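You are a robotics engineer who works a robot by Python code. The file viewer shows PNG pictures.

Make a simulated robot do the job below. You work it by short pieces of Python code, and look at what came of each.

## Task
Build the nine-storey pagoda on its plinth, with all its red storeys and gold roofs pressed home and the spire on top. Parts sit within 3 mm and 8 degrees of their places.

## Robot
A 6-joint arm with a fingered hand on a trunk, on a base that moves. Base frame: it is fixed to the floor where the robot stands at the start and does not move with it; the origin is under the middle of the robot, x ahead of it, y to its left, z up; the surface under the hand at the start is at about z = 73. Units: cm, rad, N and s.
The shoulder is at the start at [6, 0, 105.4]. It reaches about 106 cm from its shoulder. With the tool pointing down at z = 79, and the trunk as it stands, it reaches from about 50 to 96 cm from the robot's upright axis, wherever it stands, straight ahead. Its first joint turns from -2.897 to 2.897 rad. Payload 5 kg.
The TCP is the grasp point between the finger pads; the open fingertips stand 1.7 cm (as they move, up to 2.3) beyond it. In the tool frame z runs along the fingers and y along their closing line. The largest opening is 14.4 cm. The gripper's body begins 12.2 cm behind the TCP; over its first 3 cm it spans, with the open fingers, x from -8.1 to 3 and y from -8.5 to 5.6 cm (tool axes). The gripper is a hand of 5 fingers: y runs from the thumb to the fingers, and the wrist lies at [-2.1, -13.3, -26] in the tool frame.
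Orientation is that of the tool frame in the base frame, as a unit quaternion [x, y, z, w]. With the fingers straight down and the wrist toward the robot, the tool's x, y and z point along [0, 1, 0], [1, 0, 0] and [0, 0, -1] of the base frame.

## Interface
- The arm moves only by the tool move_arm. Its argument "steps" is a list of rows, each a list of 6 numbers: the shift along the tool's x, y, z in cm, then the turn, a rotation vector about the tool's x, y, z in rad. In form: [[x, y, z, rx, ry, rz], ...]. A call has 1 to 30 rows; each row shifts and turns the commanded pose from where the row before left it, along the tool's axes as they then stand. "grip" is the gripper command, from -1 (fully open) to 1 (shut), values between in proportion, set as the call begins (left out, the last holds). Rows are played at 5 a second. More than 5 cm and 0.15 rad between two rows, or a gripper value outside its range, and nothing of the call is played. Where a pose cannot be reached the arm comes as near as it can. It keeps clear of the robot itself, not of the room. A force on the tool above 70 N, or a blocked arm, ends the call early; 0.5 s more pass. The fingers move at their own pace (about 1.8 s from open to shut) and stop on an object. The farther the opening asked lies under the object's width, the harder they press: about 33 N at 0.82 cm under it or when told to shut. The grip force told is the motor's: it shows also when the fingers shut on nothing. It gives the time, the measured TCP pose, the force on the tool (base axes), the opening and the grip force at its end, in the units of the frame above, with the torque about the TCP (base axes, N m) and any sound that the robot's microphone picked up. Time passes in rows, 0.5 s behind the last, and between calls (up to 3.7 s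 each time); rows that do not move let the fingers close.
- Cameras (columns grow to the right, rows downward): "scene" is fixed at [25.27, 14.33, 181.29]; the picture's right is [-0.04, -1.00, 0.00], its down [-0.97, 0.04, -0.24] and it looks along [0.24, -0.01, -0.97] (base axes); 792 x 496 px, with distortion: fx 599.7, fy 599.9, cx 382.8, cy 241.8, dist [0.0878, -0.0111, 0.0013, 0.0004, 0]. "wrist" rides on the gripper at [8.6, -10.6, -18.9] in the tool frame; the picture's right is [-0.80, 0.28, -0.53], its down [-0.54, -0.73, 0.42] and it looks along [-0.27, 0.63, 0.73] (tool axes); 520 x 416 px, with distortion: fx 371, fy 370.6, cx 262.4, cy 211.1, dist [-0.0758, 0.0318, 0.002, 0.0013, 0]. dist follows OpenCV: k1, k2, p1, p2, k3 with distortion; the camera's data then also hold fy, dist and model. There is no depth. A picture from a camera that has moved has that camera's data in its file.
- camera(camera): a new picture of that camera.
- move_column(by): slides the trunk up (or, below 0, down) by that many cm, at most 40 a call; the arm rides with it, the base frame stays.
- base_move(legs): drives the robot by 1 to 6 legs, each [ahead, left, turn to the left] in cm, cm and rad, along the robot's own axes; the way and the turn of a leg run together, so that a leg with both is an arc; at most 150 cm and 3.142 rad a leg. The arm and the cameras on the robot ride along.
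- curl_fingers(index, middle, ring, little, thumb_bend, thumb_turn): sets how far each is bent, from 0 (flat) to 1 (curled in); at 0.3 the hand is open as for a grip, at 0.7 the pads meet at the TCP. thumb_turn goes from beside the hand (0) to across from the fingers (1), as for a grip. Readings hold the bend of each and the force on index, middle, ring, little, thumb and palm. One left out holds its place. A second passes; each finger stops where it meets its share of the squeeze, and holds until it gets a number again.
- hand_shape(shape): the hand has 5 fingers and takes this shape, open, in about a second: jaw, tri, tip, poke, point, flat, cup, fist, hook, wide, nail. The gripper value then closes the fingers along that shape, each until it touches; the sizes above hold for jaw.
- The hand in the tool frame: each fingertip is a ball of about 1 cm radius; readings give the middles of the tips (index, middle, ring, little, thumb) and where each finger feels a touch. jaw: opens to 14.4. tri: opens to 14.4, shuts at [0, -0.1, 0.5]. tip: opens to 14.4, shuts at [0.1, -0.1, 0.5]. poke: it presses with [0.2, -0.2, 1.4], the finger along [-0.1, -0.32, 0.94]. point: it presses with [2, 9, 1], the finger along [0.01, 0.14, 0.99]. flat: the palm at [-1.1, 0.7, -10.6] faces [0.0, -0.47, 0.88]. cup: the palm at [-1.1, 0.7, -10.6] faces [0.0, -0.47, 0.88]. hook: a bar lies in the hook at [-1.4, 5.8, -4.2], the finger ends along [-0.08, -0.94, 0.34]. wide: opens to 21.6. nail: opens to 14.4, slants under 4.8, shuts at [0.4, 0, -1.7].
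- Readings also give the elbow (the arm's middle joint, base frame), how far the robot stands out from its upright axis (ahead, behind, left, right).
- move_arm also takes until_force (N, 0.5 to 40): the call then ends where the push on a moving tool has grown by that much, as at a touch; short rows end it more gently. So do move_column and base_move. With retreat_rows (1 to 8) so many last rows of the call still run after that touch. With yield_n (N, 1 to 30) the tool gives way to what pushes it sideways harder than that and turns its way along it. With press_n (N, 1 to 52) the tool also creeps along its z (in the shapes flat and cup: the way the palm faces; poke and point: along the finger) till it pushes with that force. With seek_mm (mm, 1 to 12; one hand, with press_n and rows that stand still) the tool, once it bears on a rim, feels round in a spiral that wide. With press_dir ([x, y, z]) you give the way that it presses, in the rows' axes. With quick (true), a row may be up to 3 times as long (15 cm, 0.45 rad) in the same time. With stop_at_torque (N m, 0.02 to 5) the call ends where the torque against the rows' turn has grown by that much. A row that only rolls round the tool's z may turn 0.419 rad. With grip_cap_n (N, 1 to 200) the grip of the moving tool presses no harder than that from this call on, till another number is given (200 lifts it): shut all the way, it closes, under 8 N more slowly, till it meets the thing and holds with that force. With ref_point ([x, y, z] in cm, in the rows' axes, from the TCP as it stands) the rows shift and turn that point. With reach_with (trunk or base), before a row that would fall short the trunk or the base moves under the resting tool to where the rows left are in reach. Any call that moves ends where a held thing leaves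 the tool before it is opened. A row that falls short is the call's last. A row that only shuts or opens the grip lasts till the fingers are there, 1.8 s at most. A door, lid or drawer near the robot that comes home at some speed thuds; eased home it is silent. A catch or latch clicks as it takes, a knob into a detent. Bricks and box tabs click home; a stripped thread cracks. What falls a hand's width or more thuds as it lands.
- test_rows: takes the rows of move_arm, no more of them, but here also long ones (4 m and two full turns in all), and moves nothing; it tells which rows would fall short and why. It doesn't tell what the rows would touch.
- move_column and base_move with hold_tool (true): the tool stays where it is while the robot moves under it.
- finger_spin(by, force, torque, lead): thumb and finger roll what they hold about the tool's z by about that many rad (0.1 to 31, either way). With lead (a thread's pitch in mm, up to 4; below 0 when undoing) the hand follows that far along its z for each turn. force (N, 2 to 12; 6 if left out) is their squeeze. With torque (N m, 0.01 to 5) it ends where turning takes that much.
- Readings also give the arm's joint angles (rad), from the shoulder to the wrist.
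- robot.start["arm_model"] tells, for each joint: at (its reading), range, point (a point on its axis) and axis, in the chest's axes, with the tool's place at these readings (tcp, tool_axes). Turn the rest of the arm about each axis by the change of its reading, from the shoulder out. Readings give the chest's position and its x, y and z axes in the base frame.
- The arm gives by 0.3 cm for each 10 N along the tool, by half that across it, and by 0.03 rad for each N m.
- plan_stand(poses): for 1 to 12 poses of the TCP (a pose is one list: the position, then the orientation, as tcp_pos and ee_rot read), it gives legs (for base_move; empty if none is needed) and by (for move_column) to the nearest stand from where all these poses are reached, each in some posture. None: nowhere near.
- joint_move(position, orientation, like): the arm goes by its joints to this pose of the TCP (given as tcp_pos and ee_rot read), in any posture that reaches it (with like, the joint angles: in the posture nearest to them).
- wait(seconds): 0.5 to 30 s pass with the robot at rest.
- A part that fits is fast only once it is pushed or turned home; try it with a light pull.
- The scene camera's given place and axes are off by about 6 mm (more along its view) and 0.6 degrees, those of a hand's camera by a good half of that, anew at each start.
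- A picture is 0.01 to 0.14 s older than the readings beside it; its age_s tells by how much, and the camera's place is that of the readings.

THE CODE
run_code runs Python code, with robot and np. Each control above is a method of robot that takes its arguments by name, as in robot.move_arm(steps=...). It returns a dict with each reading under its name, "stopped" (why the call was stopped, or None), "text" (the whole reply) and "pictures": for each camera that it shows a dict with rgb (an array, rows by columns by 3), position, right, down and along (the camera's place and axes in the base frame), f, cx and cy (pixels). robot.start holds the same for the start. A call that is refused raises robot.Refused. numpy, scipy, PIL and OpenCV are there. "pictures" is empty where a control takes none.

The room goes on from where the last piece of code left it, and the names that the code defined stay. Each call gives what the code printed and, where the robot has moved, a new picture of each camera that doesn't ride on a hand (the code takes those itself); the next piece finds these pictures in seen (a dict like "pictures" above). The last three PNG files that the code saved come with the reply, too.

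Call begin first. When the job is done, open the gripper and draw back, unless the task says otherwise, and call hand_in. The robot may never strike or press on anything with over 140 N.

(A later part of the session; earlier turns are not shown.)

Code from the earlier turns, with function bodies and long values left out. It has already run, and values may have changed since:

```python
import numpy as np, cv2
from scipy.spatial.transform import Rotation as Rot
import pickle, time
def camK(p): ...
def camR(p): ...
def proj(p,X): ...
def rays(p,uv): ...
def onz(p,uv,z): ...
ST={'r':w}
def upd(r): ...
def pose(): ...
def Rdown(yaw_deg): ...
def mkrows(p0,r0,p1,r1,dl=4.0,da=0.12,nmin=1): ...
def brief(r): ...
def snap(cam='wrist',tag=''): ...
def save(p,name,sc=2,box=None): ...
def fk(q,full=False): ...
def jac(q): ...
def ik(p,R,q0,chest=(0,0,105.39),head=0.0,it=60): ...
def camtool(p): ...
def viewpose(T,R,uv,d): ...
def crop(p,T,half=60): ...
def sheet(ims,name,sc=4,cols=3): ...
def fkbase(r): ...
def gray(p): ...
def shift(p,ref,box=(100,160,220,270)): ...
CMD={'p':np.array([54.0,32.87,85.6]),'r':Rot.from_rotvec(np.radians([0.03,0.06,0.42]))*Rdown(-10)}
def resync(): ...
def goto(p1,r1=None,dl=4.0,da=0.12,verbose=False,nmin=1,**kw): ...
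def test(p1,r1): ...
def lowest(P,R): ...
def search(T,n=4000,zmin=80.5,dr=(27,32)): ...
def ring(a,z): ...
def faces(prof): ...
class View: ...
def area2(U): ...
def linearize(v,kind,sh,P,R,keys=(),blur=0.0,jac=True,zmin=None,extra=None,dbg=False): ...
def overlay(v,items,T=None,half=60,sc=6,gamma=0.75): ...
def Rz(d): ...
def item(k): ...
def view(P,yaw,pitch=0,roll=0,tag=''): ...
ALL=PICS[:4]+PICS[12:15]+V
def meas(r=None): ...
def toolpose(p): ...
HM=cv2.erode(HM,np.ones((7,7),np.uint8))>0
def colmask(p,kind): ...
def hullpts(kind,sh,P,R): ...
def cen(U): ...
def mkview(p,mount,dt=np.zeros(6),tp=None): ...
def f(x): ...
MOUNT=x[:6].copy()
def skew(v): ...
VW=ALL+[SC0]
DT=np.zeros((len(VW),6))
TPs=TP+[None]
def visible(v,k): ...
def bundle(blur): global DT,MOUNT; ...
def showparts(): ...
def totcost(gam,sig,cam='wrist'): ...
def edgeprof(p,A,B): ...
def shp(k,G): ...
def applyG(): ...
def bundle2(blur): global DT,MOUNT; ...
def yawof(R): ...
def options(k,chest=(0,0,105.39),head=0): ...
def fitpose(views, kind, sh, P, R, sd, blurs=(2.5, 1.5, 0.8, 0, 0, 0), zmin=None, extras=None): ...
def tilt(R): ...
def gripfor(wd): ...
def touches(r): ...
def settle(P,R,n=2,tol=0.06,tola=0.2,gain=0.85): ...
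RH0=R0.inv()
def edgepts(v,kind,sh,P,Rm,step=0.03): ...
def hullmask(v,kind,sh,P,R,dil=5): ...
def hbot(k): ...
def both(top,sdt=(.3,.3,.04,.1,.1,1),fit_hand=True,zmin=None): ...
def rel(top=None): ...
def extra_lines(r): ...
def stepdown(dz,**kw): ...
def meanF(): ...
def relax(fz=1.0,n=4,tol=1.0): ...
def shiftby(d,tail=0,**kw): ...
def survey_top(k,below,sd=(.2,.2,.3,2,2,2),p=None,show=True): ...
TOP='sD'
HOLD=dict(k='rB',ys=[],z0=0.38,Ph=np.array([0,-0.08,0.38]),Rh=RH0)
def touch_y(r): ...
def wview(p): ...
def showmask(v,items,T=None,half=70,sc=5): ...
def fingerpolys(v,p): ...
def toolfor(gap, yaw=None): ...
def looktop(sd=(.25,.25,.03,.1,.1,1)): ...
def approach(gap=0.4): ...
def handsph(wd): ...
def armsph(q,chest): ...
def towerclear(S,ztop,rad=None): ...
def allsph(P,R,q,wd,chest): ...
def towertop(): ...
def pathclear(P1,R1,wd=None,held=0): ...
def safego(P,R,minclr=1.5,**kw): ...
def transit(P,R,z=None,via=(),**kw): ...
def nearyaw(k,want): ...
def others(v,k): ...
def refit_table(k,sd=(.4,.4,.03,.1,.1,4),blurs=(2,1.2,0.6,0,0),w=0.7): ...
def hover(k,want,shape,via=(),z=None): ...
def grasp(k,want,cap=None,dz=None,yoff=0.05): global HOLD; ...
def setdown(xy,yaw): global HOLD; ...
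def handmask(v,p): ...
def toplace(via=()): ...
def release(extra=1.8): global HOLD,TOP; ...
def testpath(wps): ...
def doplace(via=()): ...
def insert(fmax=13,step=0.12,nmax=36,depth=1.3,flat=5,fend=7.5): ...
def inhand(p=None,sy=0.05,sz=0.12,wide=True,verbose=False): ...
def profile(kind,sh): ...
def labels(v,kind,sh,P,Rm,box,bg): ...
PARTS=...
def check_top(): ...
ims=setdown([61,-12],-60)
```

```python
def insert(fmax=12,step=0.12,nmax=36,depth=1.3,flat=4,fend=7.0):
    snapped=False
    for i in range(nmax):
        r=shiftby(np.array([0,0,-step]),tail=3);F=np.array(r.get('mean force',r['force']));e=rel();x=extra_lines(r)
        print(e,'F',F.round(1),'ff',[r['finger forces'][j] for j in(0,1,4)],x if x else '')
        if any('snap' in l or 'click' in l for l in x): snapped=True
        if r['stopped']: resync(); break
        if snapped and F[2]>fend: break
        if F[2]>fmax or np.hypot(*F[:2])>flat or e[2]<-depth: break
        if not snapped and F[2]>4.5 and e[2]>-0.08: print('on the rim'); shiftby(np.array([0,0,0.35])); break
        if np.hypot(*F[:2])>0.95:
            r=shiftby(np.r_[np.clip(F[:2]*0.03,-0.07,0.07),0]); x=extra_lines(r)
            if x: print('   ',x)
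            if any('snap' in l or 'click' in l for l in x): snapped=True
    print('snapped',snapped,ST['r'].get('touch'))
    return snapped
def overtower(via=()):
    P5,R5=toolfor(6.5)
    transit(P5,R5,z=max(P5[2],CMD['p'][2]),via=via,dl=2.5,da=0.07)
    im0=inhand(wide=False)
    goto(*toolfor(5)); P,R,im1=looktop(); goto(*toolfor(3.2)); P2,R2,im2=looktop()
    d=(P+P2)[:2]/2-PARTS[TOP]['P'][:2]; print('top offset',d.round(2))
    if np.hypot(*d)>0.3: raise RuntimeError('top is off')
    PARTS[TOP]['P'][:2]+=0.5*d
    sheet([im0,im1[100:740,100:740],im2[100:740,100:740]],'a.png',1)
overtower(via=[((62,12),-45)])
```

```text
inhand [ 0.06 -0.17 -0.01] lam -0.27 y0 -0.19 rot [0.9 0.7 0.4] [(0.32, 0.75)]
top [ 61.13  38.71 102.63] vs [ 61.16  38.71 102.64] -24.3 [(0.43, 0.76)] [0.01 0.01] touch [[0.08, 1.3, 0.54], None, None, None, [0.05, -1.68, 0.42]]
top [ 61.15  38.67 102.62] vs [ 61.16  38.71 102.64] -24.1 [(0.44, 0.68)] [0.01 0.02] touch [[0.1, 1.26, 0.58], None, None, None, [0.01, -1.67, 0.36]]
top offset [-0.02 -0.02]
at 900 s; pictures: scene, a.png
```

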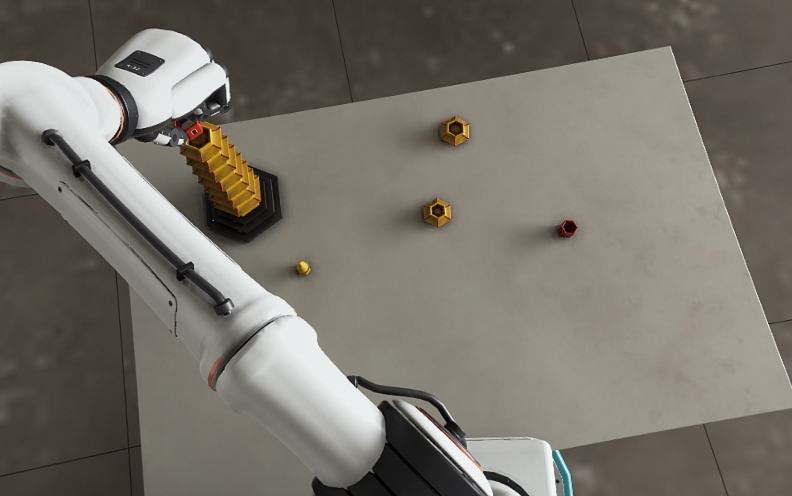

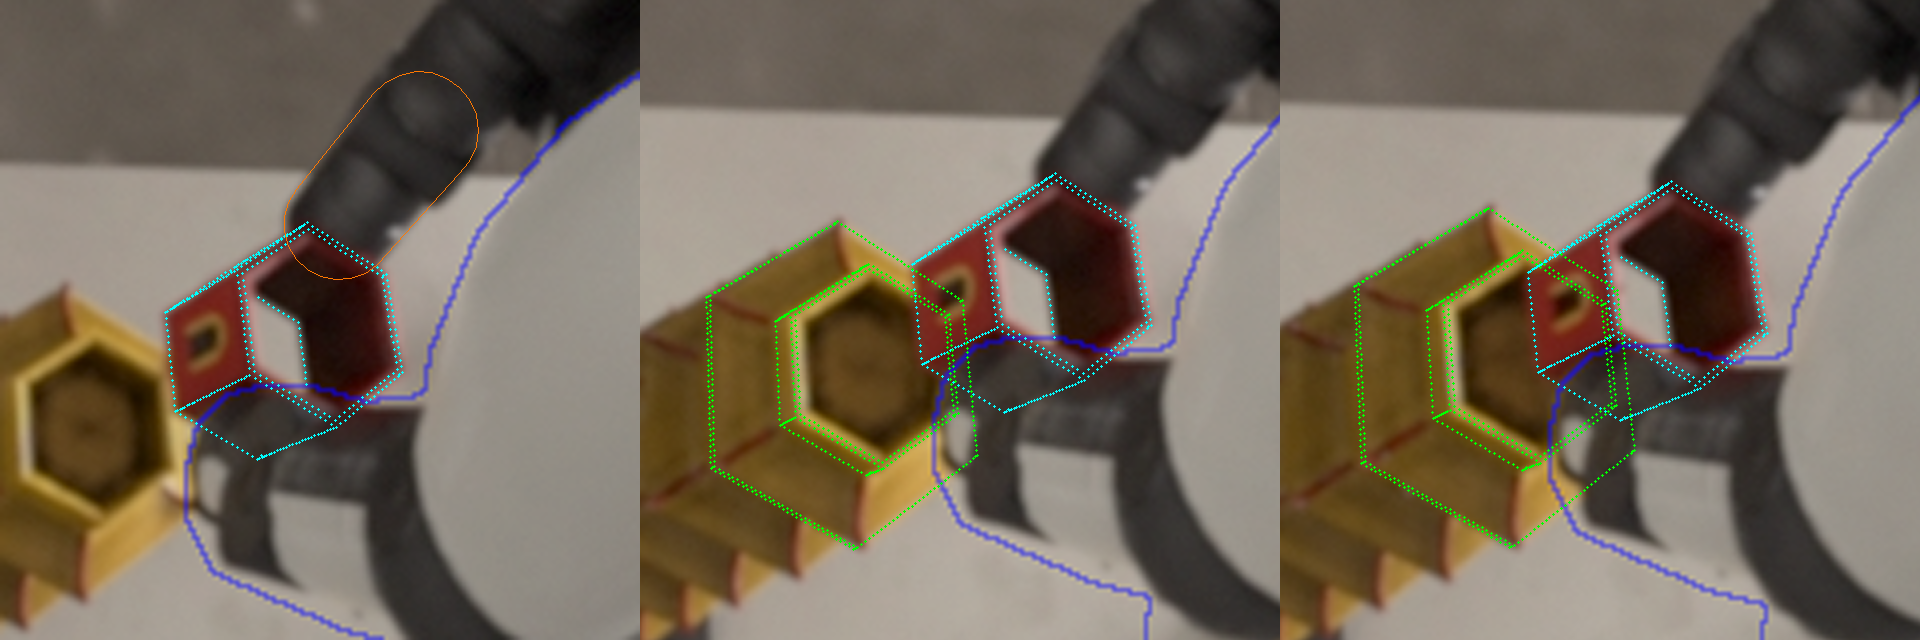

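```python
def finish():
    approach(); ok=insert()
    if ok: release(); ims=check_top()
    else: p=snap(); ims=[crop(p,meas()[0],105).repeat(4,0).repeat(4,1)]
    sheet(ims,'c.png',0.9); pickle.dump(dict(PARTS=PARTS,TOP=TOP),open('state2.pkl','wb')); return ok
ok=finish()
```

```text
approach [-0.23  0.05  0.85] [-0.    0.07  0.57] [-0.02 -0.07  0.26]
[-0.05 -0.02  0.2 ] F [-0.3 -0.3 -0.5] ff [11.5, 0.1, 11.7] 
[-0.07  0.03  0.12] F [ 0.3 -0.   0.2] ff [11.5, 0.0, 11.7] 
[-0.03 -0.11  0.02] F [-0.   0.3 -0.1] ff [10.9, 0.0, 10.8] 
[-0.08 -0.03 -0.13] F [ 0.2  0.4 -0. ] ff [10.9, 0.0, 10.8] 
[-0.04 -0.06 -0.22] F [-0.   0.4 -0.4] ff [10.9, 0.0, 10.8] 
[-0.04 -0.11 -0.4 ] F [ 0.3  0.  -0.2] ff [10.9, 0.0, 10.9] 
[-0.06 -0.1  -0.49] F [ 0.1  0.3 -0.2] ff [11.4, 0.0, 11.5] 
[-0.09 -0.13 -0.67] F [-0.3  0.4  0.1] ff [11.5, 0.0, 11.6] 
[-0.12 -0.1  -0.75] F [-0.4  0.3  2.2] ff [11.9, 0.0, 12.0] ['heard: snap']
[-0.01 -0.07 -0.63] F [-0.1  0.2  4. ] ff [12.4, 0.0, 12.6] 
[-0.01 -0.07 -0.63] F [ 0.2 -0.   4.7] ff [12.3, 0.0, 12.6] 
[ 0.05 -0.15 -0.72] F [-0.6 -0.3  7.7] ff [12.8, 0.0, 13.1] 
snapped True [[0.1, 1.3, 0.61], None, None, None, [0.14, -1.71, 0.36]]
relaxed [-0.4   0.1   1.07]
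depth -0.62 released w 4.79 [0.0, 0.1, 0.0, 0.0, 0.0, 0.1] [1.3, 0.5, 0.1] []
sB seated at [ 61.11  38.76 104.52] expected [ 61.15  38.7  104.47] yaw -23.0 tilt [ 2.8  -1.25] [(0.34, 1.0), (0.26, 1.0), (0.56, 1.0)]
at 922 s; pictures: scene, c.png
```

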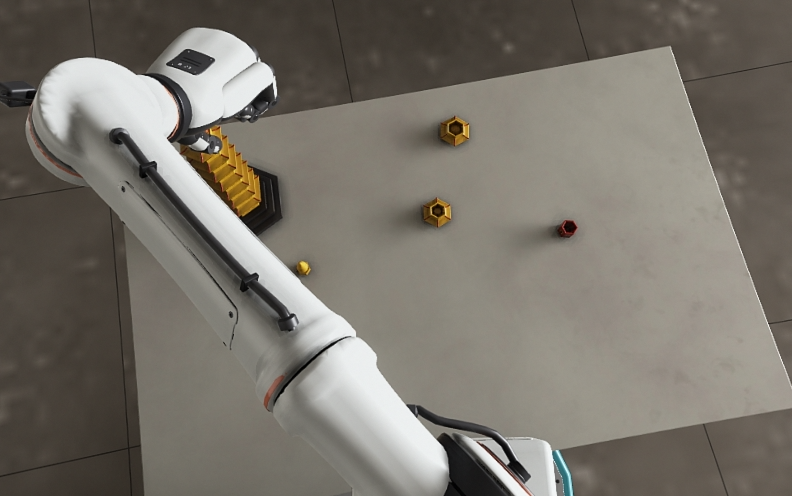

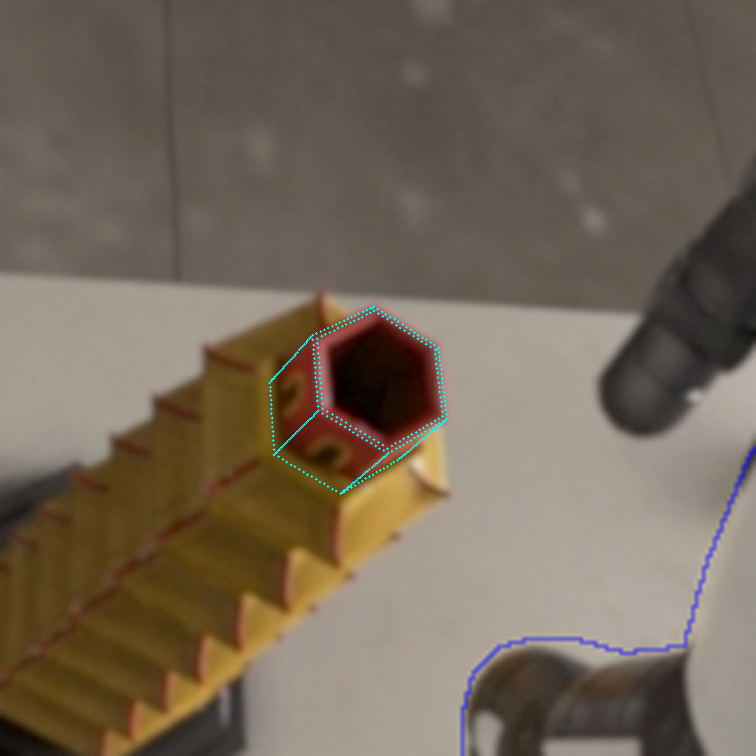

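```python
ims=[hover('rC',-34,'tip',via=[((66,15),-35)]),grasp('rC',-34,yoff=0.08,dz=0.36)]; goto(CMD['p']+[-3,-3,1.0]); ims.append(inhand(wide=False)); sheet(ims,'b.png',1); print(ST['r']['touch'],ST['r']['fingertips'],ST['r']['finger forces'])
```

```text
rC table [74.39 -1.51 75.08] 26.0 [(0.41, 0.8)] moved [-0.07  0.03  0.    0.01  0.02  0.14]
at grasp [-0.03 -0.05 -0.01] [0.0, 0.0, 0.1, 0.1, 0.1, 0.0]
closed [ 0.05 -0.12  0.45] [-0.45, 0.28, 0.33] [8.2, 0.0, 0.1, 0.0, 8.0, 0.0] [[-0.02, 1.57, 0.56], None, None, None, [0.06, -1.66, 0.44]] 2.53
lifted [8.0, 0.0, 0.0, 0.1, 8.1, 0.0] [[0.02, 1.63, 0.54], None, None, None, [-0.04, -1.56, 0.5]] 2.53 []
inhand [0.01 0.04 0.43] lam -0.06 y0 0.03 rot [ 2.6 -1.5  0.2] [(0.38, 0.66)]
inhand [0.   0.05 0.44] lam -0.09 y0 0.04 rot [ 2.5 -1.4  0.1] [(0.36, 0.67)]
[[-0.03, 1.66, 0.53], None, None, None, [0.05, -1.57, 0.5]] [[0.04, 2.34, 0.57], [-1.2, -0.43, -8.29], [-3.65, -0.64, -9.23], [-5.15, -0.7, -10.05], [-0.04, -2.47, 0.32]] [8.0, 0.0, 0.1, 0.1, 7.9, 0.0]
at 938 s; pictures: scene, b.png
```

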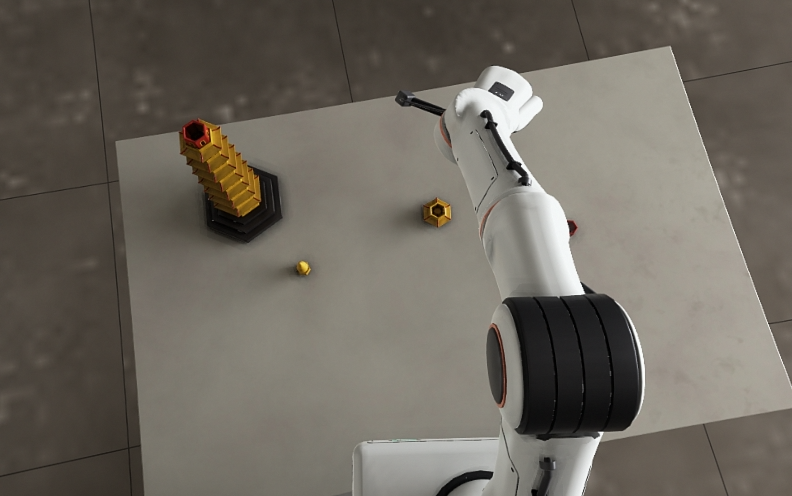

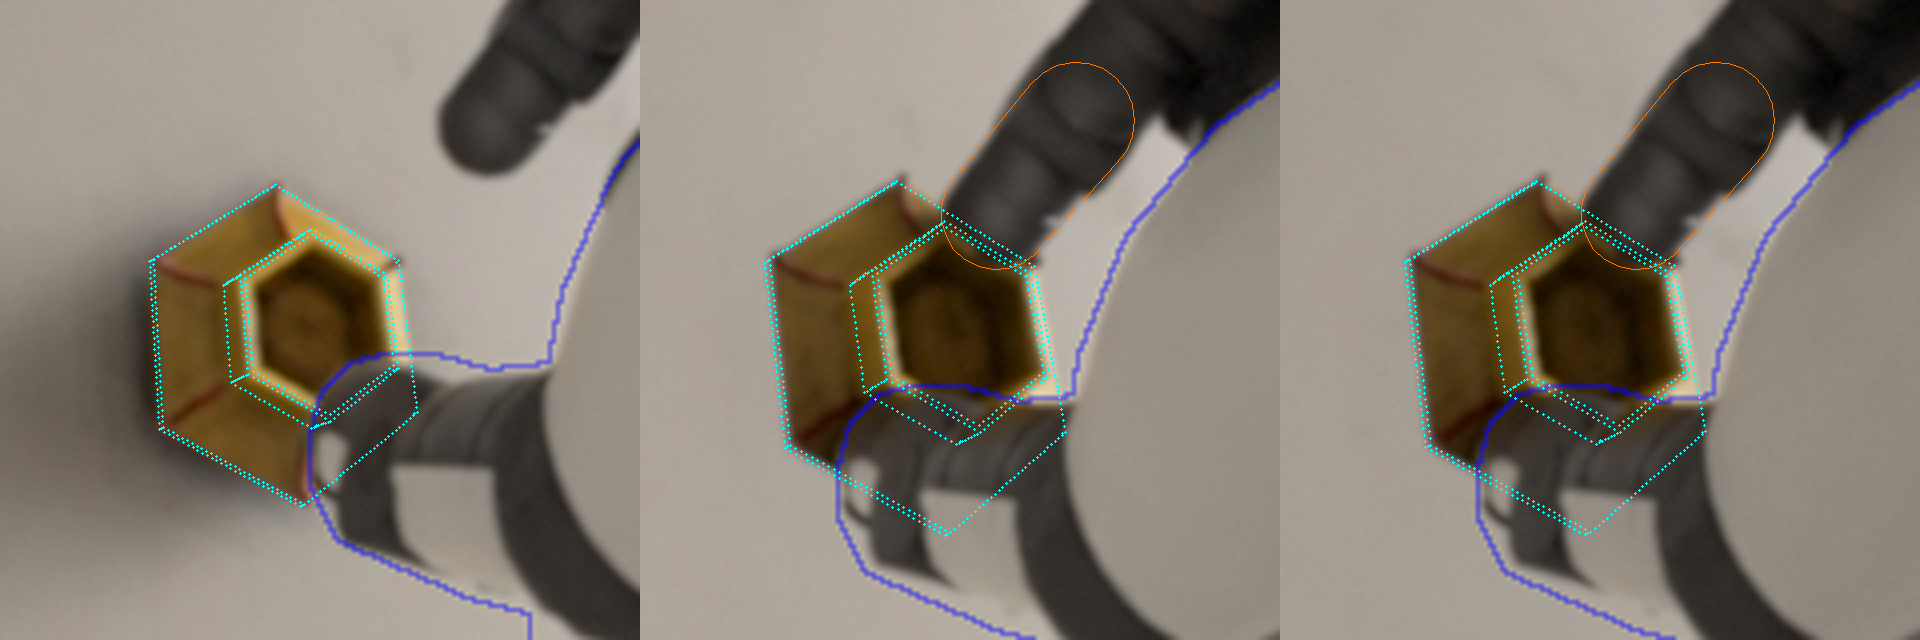

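```python
overtower(via=[((66,15),-35)]); print(ST['r']['joint angles'],ST['r']['chest position'])
```

```text
inhand [0.05 0.04 0.42] lam -0.12 y0 0.03 rot [0.  0.2 0.1] [(0.6, 0.68)]
top [ 61.13  38.64 104.49] vs [ 61.13  38.73 104.49] -23.1 [(0.28, 0.58)] [0.02 0.02] touch [[0.09, 1.6, 0.56], None, None, None, [0.07, -1.62, 0.42]]
top [ 61.12  38.65 104.5 ] vs [ 61.13  38.73 104.49] -22.8 [(0.34, 0.35)] [0.02 0.03] touch [[0.06, 1.6, 0.6], None, None, None, [0.05, -1.63, 0.48]]
top offset [-0.01 -0.08]
[-0.785, 0.421, 0.0, 1.239, -1.066, 1.513, 0.871] [0.09, 0.18, 105.31]
at 947 s; pictures: scene, a.png
```

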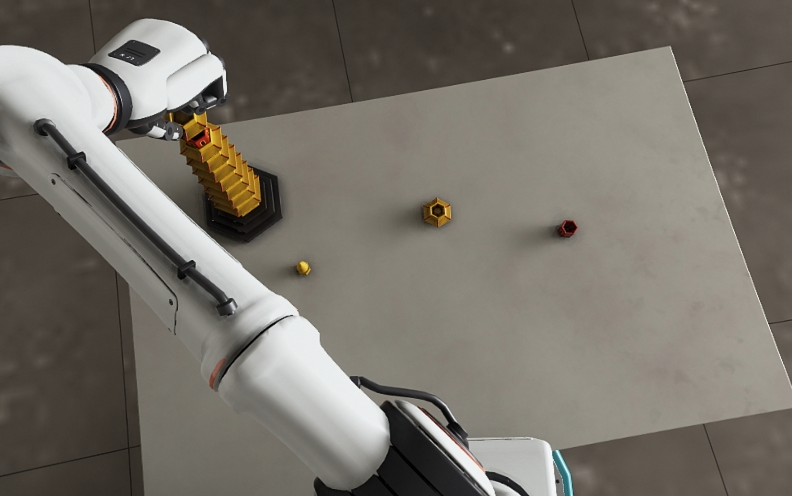

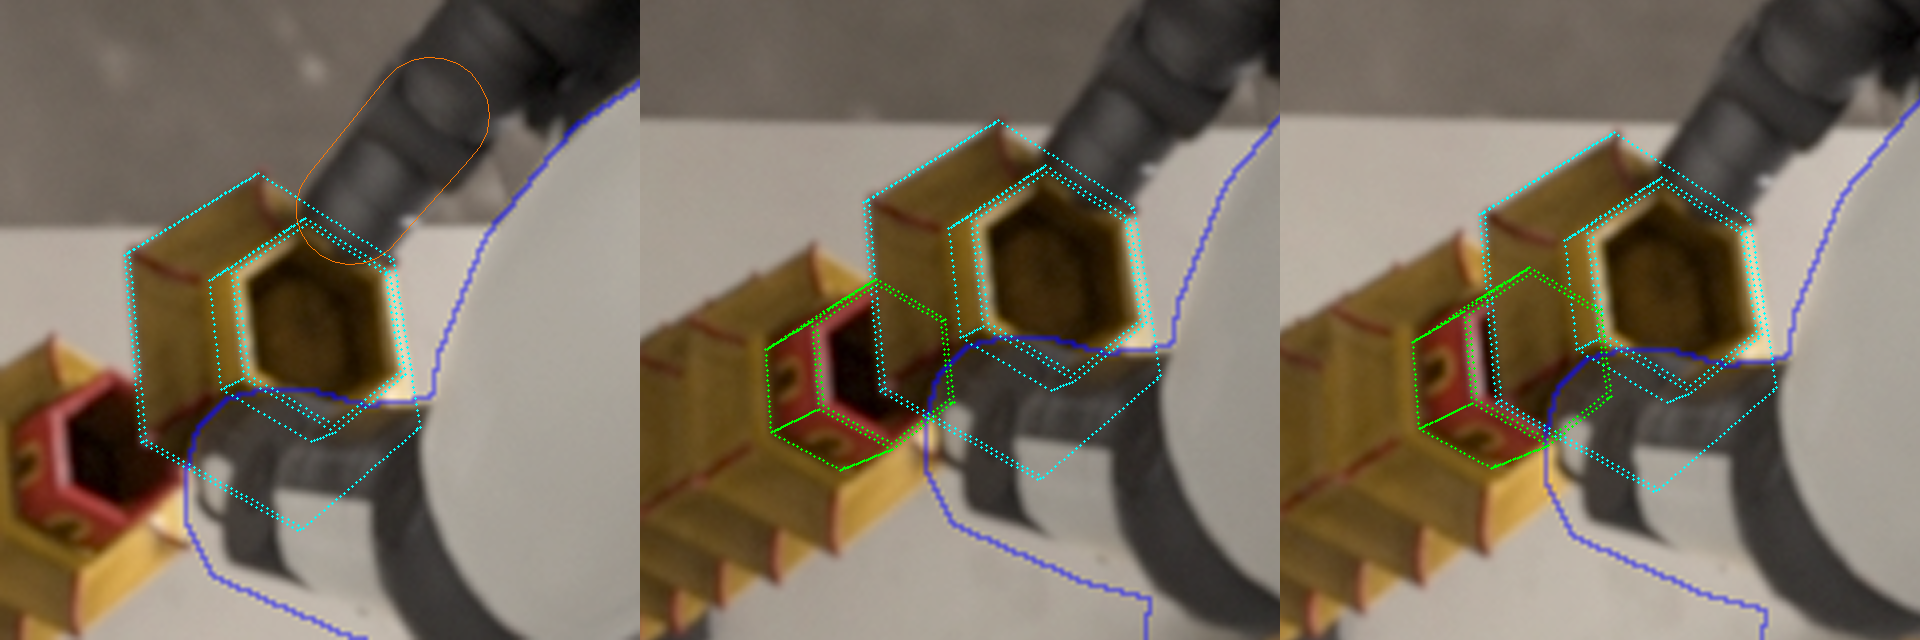

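```python
HOLD['Ph']=np.array([0.03,0.045,0.43]);HOLD['Rh']=Rot.from_rotvec(np.radians([1.2,-0.6,0.1]))*RH0
if finish():
    ims=[hover('sC',-65,'tip',via=[((60,10),-45)]),grasp('sC',-65,dz=0.13,cap=12,yoff=0.05)]; sheet(ims,'b.png',1)
```

```text
approach [-0.08  0.02  0.94] [-0.01 -0.    0.65] [0.01 0.02 0.42]
[0.   0.   0.26] F [-0.  -0.1 -0.2] ff [8.0, 0.0, 8.0] 
[ 0.04 -0.04  0.15] F [ 0.   0.1 -0.2] ff [8.1, 0.0, 8.0] 
[0.01 0.08 0.11] F [ 0.1 -0.1 -0.3] ff [8.2, 0.1, 8.0] 
[ 0.07 -0.01 -0.04] F [ 0.1 -0.1 -0.5] ff [8.1, 0.0, 7.9] 
[-0.   -0.02 -0.2 ] F [-0.4 -0.2 -0.6] ff [7.6, 0.0, 7.7] 
[-0.    0.02 -0.31] F [ 0.   0.  -0.6] ff [7.6, 0.0, 7.7] 
[ 0.04  0.1  -0.38] F [-0.4  0.2  0.8] ff [7.8, 0.0, 8.1] 
[ 0.05  0.1  -0.36] F [ 0.  -0.   2.9] ff [8.5, 0.0, 8.9] ['heard: snap']
[ 0.07  0.11 -0.39] F [ 0.  -0.   3.9] ff [10.0, 0.0, 7.5] 
[ 0.09  0.16 -0.37] F [0.2 0.1 5.6] ff [10.6, 0.0, 8.4] 
[ 0.08  0.06 -0.4 ] F [0.2 0.2 7. ] ff [11.2, 0.0, 9.4] 
[ 0.1   0.01 -0.48] F [ 0.2 -0.   8.9] ff [11.8, 0.1, 10.2] 
snapped True [[0.2, 2.07, 0.99], None, None, None, [-0.27, -2.04, 0.87]]
relaxed [-0.01 -0.16  2.44]
depth -0.45 released w 4.91 [0.1, 0.0, 0.0, 0.0, 0.0, 0.0] [-0.8, 0.2, -0.2] []
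rC seated at [ 61.14  38.67 105.98] expected [ 61.13  38.68 106.04] yaw -22.6 tilt [ 1.65 -0.01] [(0.54, 1.0), (0.59, 1.0), (0.51, 1.0)]
sC table [ 54.12 -21.03  75.5 ] -64.7 [(0.13, 0.86)] moved [-0.05 -0.05 -0.   -0.    0.01 -0.05]
at grasp [ 0.03 -0.04 -0.06] [0.0, 0.1, 0.0, 0.0, 0.1, 0.0]
closed [ 0.02 -0.07  0.06] [0.05, 0.05, -0.01] [9.8, 0.0, 0.0, 0.0, 9.7, 0.0] [[0.09, 1.36, 0.55], None, None, None, [-0.05, -1.18, 0.36]] 2.58
lifted [9.6, 0.0, 0.0, 0.1, 9.6, 0.0] [[0.11, 1.39, 0.5], None, None, None, [-0.07, -1.15, 0.4]] 2.58 []
inhand [0.04 0.12 0.1 ] lam -0.19 y0 0.12 rot [ 0.6  0.5 -0.7] [(0.15, 0.71)]
at 986 s; pictures: scene, c.png, b.png
```

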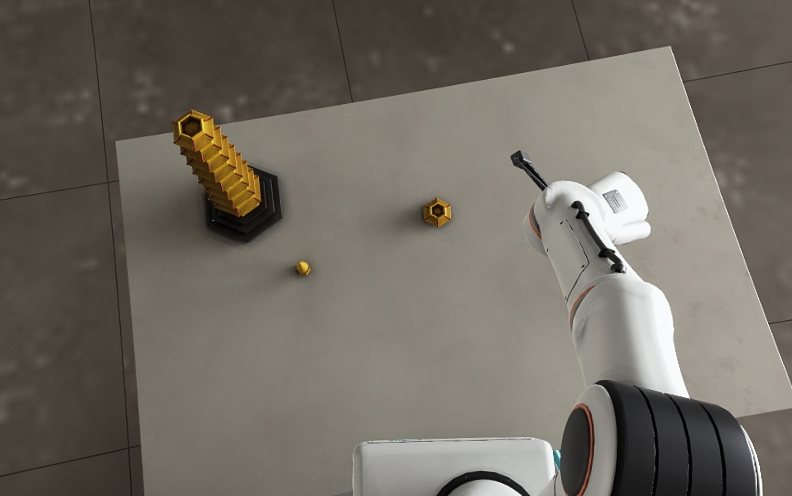

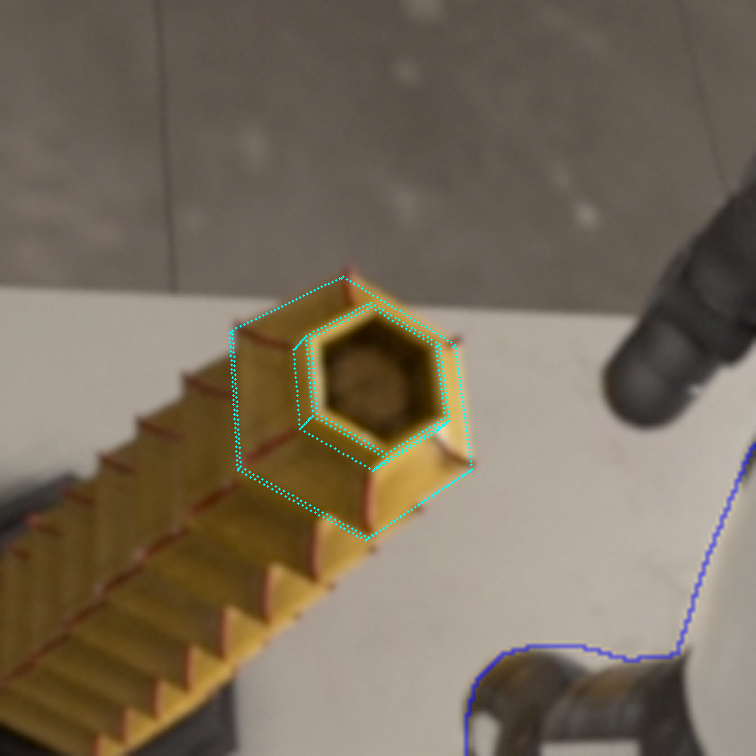

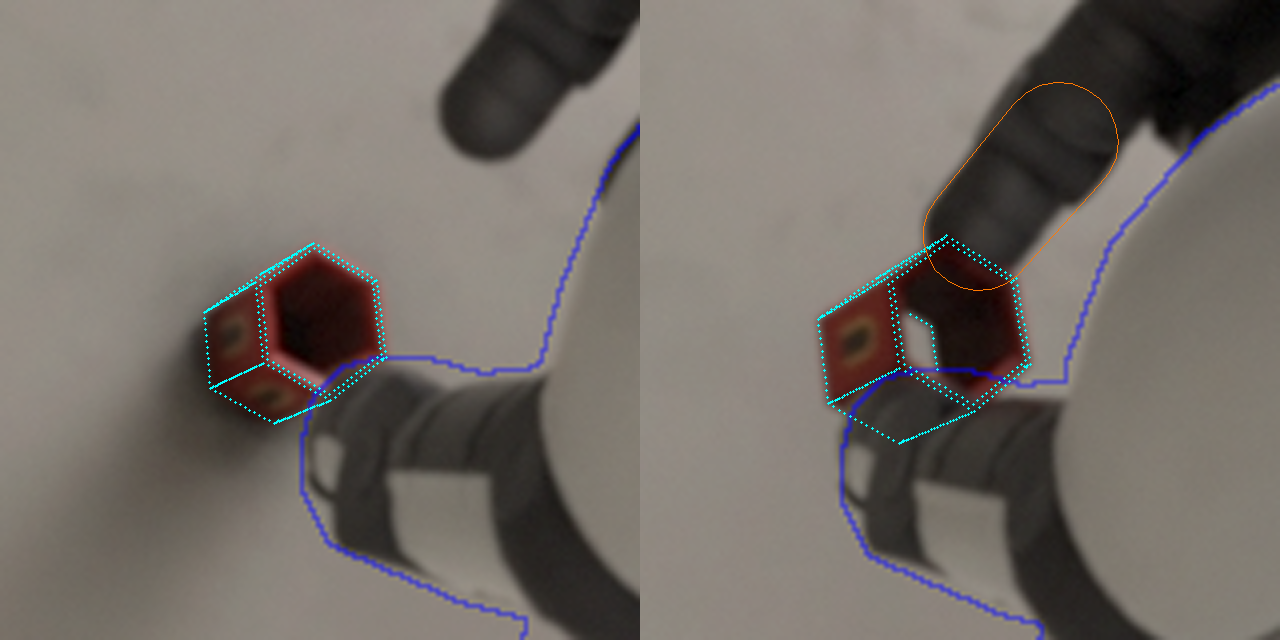

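```python
old=(HOLD['Ph'].copy(),HOLD['Rh'])
overtower(via=[((60,10),-45)]); print(ST['r']['joint angles'],ST['r']['chest position'])
```

```text
inhand [0.08 0.13 0.07] lam -0.23 y0 0.11 rot [ 0.1  0.7 -0.2] [(0.26, 0.67)]
top [ 61.1   38.66 106.  ] vs [ 61.13  38.68 106.02] -23.3 [(0.45, 0.86)] [0.01 0.02] touch [[0.09, 1.33, 0.55], None, None, None, [0.04, -1.18, 0.46]]
top [ 61.09  38.73 106.01] vs [ 61.13  38.68 106.02] -23.4 [(0.49, 0.71)] [0.01 0.02] touch [[0.15, 1.37, 0.45], None, None, None, [0.11, -1.23, 0.44]]
top offset [-0.03  0.01]
[-0.791, 0.421, 0.0, 1.199, -1.091, 1.569, 0.834] [0.14, 0.08, 105.39]
at 997 s; pictures: scene, a.png
```

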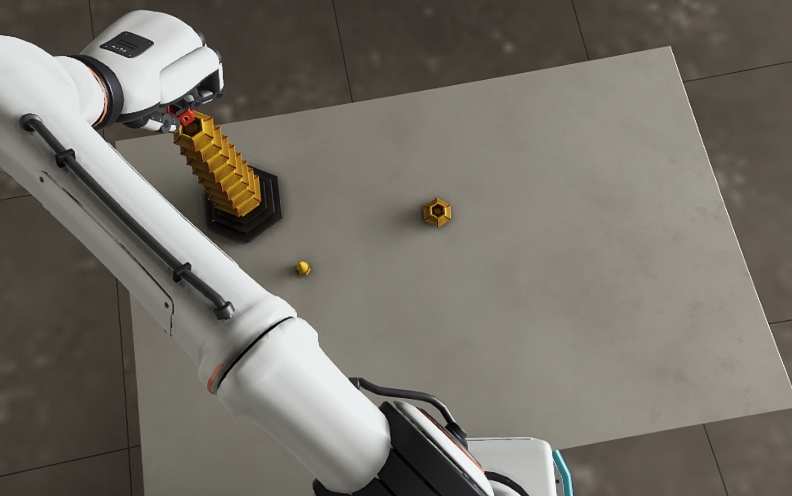

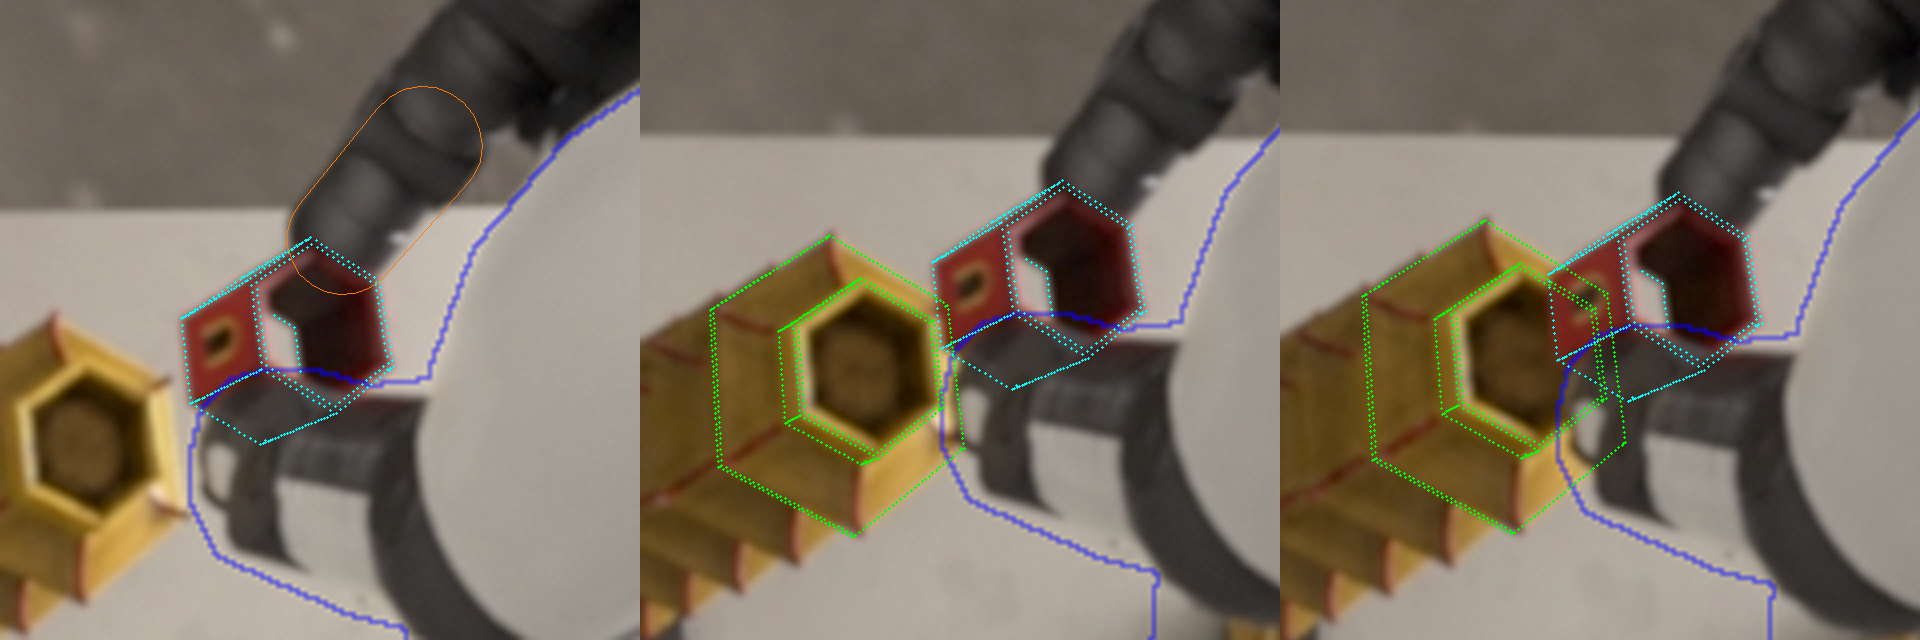

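```python
def blend(old): HOLD['Ph']=(HOLD['Ph']+old[0])/2; HOLD['Rh']=Rot.from_quat([HOLD['Rh'].as_quat(),old[1].as_quat()]).mean()
blend(old)
if finish():
    ims=[hover('rD',-30,'tip',via=[((60,15),-35)]),grasp('rD',-30,dz=0.36,yoff=0.08)]; goto(CMD['p']+[0,-2,1.0]); ims.append(inhand(wide=False)); sheet(ims,'b.png',1)
```

```text
approach [-0.04 -0.09  1.11] [-0.06 -0.03  0.91] [-0.04  0.06  0.31]
[-0.02  0.09  0.22] F [ 0.2 -0.  -0.1] ff [9.6, 0.0, 9.6] 
[0.02 0.01 0.06] F [0.4 0.4 0. ] ff [9.8, 0.0, 9.8] 
[0.03 0.03 0.  ] F [ 0.   0.  -0.4] ff [9.8, 0.1, 9.7] 
[ 0.    0.07 -0.23] F [ 0.3 -0.2 -0.2] ff [9.9, 0.0, 9.9] 
[ 0.04  0.08 -0.24] F [-0.   0.4  0.1] ff [9.8, 0.0, 9.8] 
[ 0.06  0.09 -0.45] F [ 0.  -0.2  0.2] ff [10.2, 0.1, 10.1] 
[ 0.02 -0.01 -0.51] F [ 0.3  0.  -0.2] ff [10.2, 0.1, 10.2] 
[ 0.02 -0.02 -0.63] F [ 0.4  0.1 -0.5] ff [10.3, 0.0, 10.3] 
[ 0.01 -0.03 -0.68] F [-0.1 -0.2  1.6] ff [10.5, 0.0, 10.4] 
[ 0.   -0.02 -0.69] F [0.  0.1 3. ] ff [10.8, 0.1, 10.6] ['heard: snap']
[-0.02  0.07 -0.73] F [ 0.1 -0.1  3.8] ff [10.8, 0.0, 10.7] 
[ 0.05 -0.   -0.82] F [ 0.1 -0.   6.7] ff [11.3, 0.1, 11.3] 
[ 0.05  0.01 -0.82] F [0.6 0.1 7.4] ff [11.4, 0.1, 11.4] 
snapped True [[0.08, 1.42, 0.54], None, None, None, [-0.02, -1.24, 0.27]]
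relaxed [0.05 0.15 1.66]
depth -0.69 released w 4.52 [0.1, 0.0, 0.1, 0.1, 0.0, 0.0] [-0.3, 0.6, -0.6] []
sC seated at [ 61.17  38.63 107.7 ] expected [ 61.11  38.68 107.72] yaw -24.0 tilt [2.12 0.67] [(0.29, 1.0), (0.29, 1.0), (0.54, 1.0)]
rD table [58.13  2.67 75.07] 29.2 [(0.43, 0.8)] moved [ 0.04  0.01 -0.01 -0.    0.01 -0.64]
at grasp [-0.03  0.02  0.01] [0.0, 0.0, 0.0, 0.0, 0.0, 0.0]
closed [-0.02 -0.07  0.44] [-0.27, 0.05, 0.46] [7.1, 0.1, 0.0, 0.1, 6.9, 0.0] [[0.15, 1.38, 0.7], None, None, None, [0.07, -1.43, 0.44]] 2.41
lifted [6.7, 0.1, 0.0, 0.0, 6.7, 0.1] [[0.07, 1.41, 0.62], None, None, None, [0.03, -1.46, 0.48]] 2.41 []
inhand [ 0.11 -0.    0.4 ] lam -0.14 y0 -0.03 rot [ 3.3 -1.7 -0.7] [(0.3, 0.66)]
inhand [0.1  0.02 0.43] lam -0.18 y0 0.00 rot [ 3.1 -1.6 -0.6] [(0.39, 0.66)]
at 1037 s; pictures: scene, c.png, b.png
```

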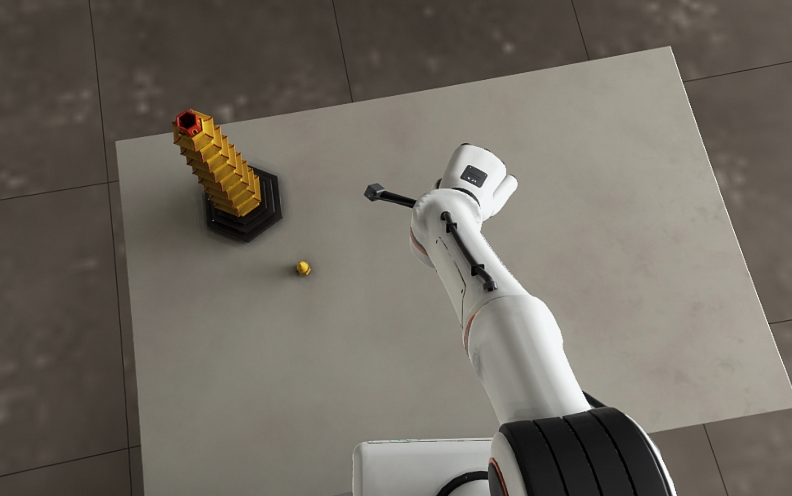

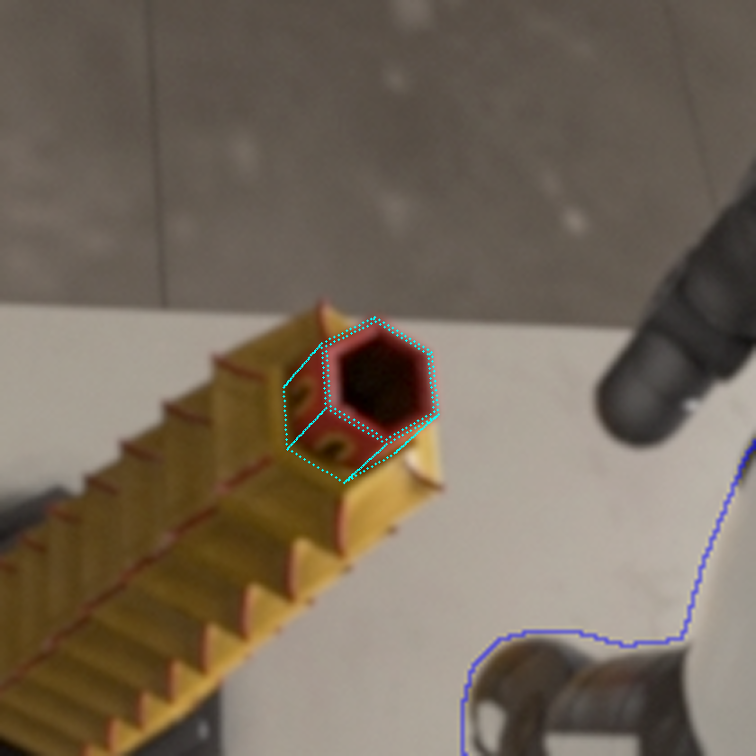

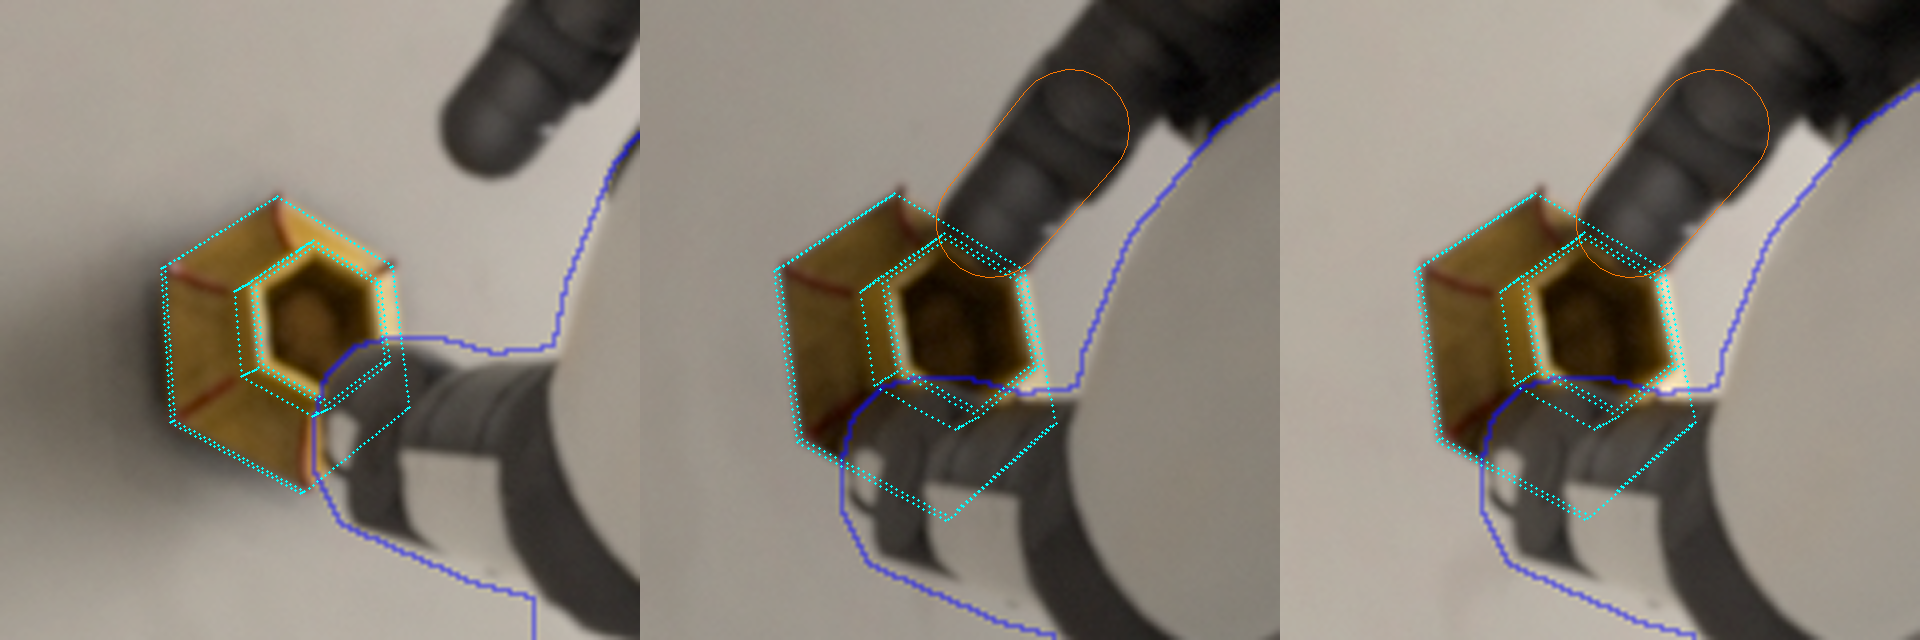

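```python
old=(HOLD['Ph'].copy(),HOLD['Rh'])
overtower(via=[((60,15),-35)]); print(ST['r']['joint angles'],ST['r']['chest position'])
```

```text
inhand [0.1  0.01 0.37] lam 0.02 y0 -0.01 rot [ 1.9  0.1 -0.6] [(0.61, 0.64)]
top [ 61.21  38.66 107.72] vs [ 61.14  38.66 107.71] -23.1 [(0.33, 0.65)] [0.02 0.03] touch [[0.14, 1.46, 0.54], None, None, None, [0.06, -1.36, 0.35]]
top [ 61.12  38.64 107.71] vs [ 61.14  38.66 107.71] -23.7 [(0.24, 0.42)] [0.02 0.03] touch [[0.14, 1.48, 0.47], None, None, None, [0.09, -1.39, 0.39]]
top offset [ 0.03 -0.02]
[-0.799, 0.408, 0.0, 1.19, -1.119, 1.58, 0.846] [0.14, 0.25, 105.36]
at 1047 s; pictures: scene, a.png
```

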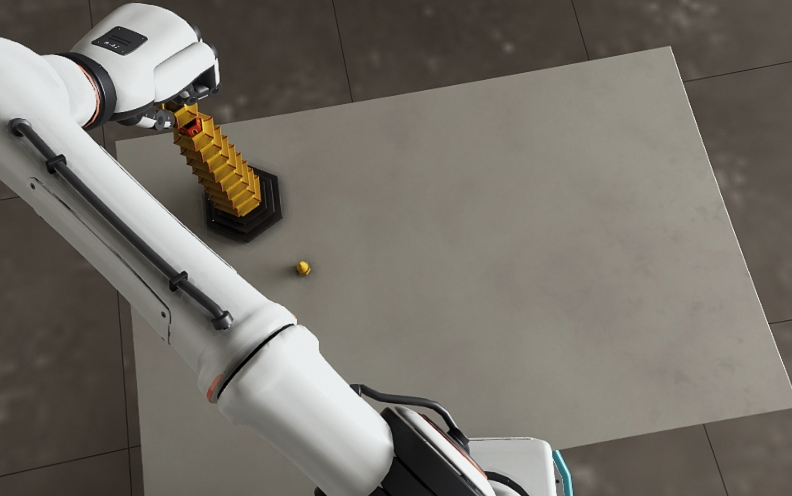

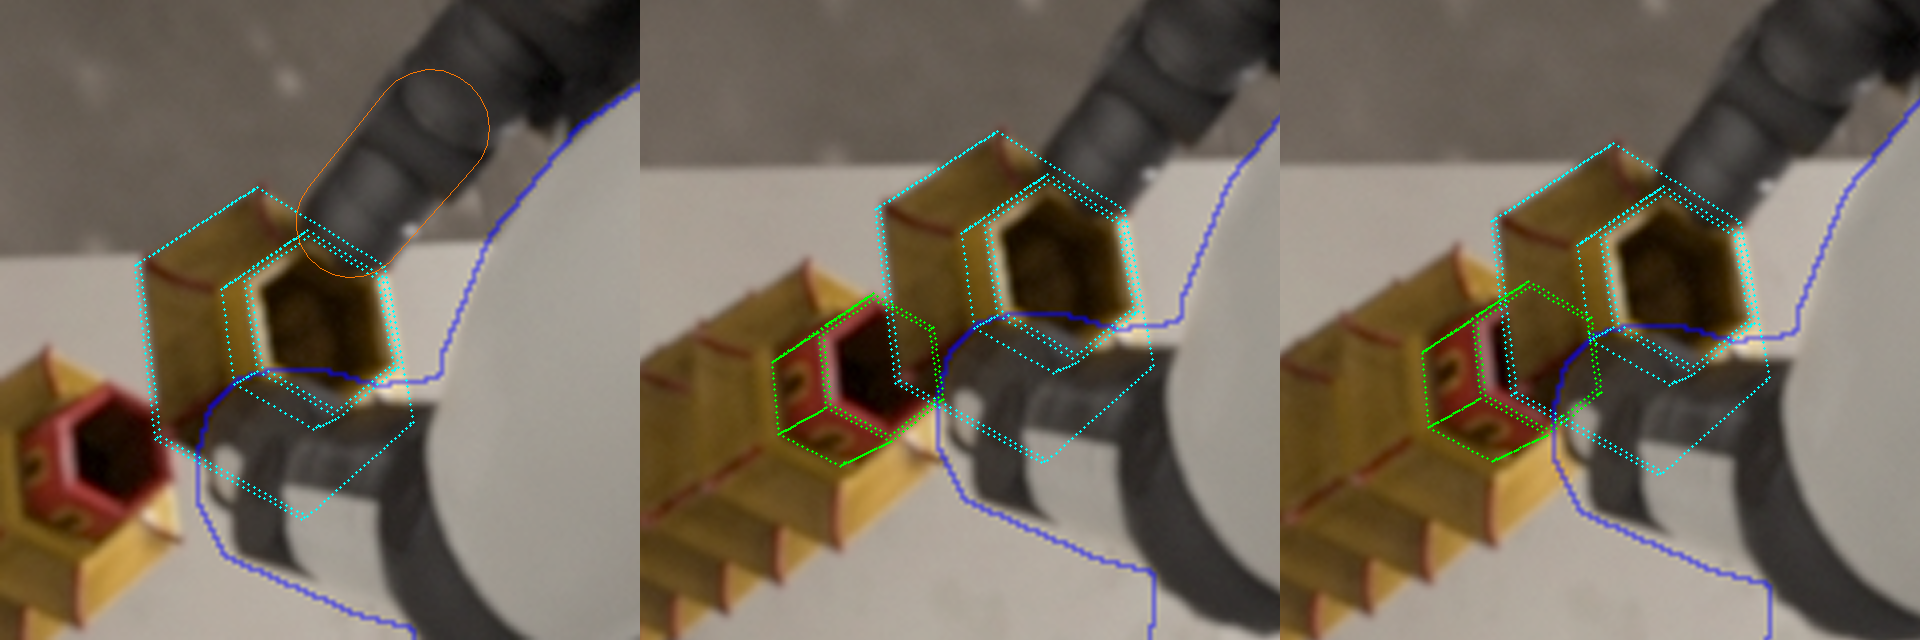

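```python
blend(old); ok=finish()
SP=np.array([48.1,27.6,75.3]); cand=[]
for p in ALL:
    i=[j for j,q in enumerate(VW) if q is p][0]; v=mkview(p,MOUNT,DT[i],TPs[i]); c=(SP-v.pos)@v.R.T
    if c[2]<8 or np.abs(c[:2]/c[2]).max()>0.7: continue
    u=v.proj(SP)[0].round().astype(int)
    if 30<u[0]<490 and 30<u[1]<386 and HM[u[1]-18:u[1]+18,u[0]-18:u[0]+18].all(): cand.append(v); print(i,np.linalg.norm(c).round(1),v.pos.round(1))
sheet([overlay(v,[],T=SP,half=40,sc=6) for v in cand[:8]],'a.png',1,4)
```

```text
approach [-0.03  0.12  1.  ] [ 0.03 -0.01  0.69] [0.06 0.03 0.52]
[ 0.07 -0.09  0.29] F [-0.2 -0.4 -0.3] ff [6.8, 0.1, 6.8] 
[-0.05  0.02  0.19] F [-0.3  0.2 -0.5] ff [6.9, 0.1, 6.8] 
[-0.06  0.01  0.08] F [-0.2  0.  -0.2] ff [6.7, 0.1, 6.7] 
[-0.14 -0.04 -0.06] F [ 0.   0.  -0.1] ff [6.8, 0.0, 7.0] 
[-0.07 -0.06 -0.21] F [-0.2  0.1 -0. ] ff [6.8, 0.0, 6.9] 
[-0.01  0.04 -0.23] F [ 0.2 -0.2 -0.5] ff [6.6, 0.1, 6.7] 
[-0.01  0.06 -0.3 ] F [-0.1  0.2  1.7] ff [7.0, 0.0, 8.0] 
[-0.08  0.01 -0.38] F [-0.6  0.4  4.8] ff [7.1, 0.0, 10.1] ['heard: snap']
[-0.11  0.02 -0.42] F [-0.4  0.4  5.9] ff [7.9, 0.0, 10.8] 
[-0.11 -0.03 -0.4 ] F [-0.5  0.2  7.9] ff [8.5, 0.0, 11.8] 
snapped True [[0.16, 1.56, 0.81], None, None, None, [-0.24, -1.9, 1.06]]
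relaxed [-0.55  0.46  0.89]
depth -0.35 released w 4.6 [0.1, 0.0, 0.0, 0.0, 0.0, 0.0] [-0.3, -1.1, 0.7] []
rD seated at [ 61.14  38.76 109.34] expected [ 61.15  38.66 109.32] yaw -23.1 tilt [ 1.22 -0.11] [(0.51, 1.0), (0.57, 1.0), (0.53, 1.0)]
2 34.6 [ 32.2  35.  105.2]
11 51.7 [ 22.5  53.4 112. ]
13 32.7 [ 41.3  36.3 106.1]
19 33.1 [ 48.5  15.4 106.1]
23 42.9 [ 38.4  -0.8 106. ]
25 48.3 [ 38.   -8.3 106. ]
26 52.5 [ 37.6   2.4 120.1]
at 1067 s; pictures: scene, c.png, a.png
```

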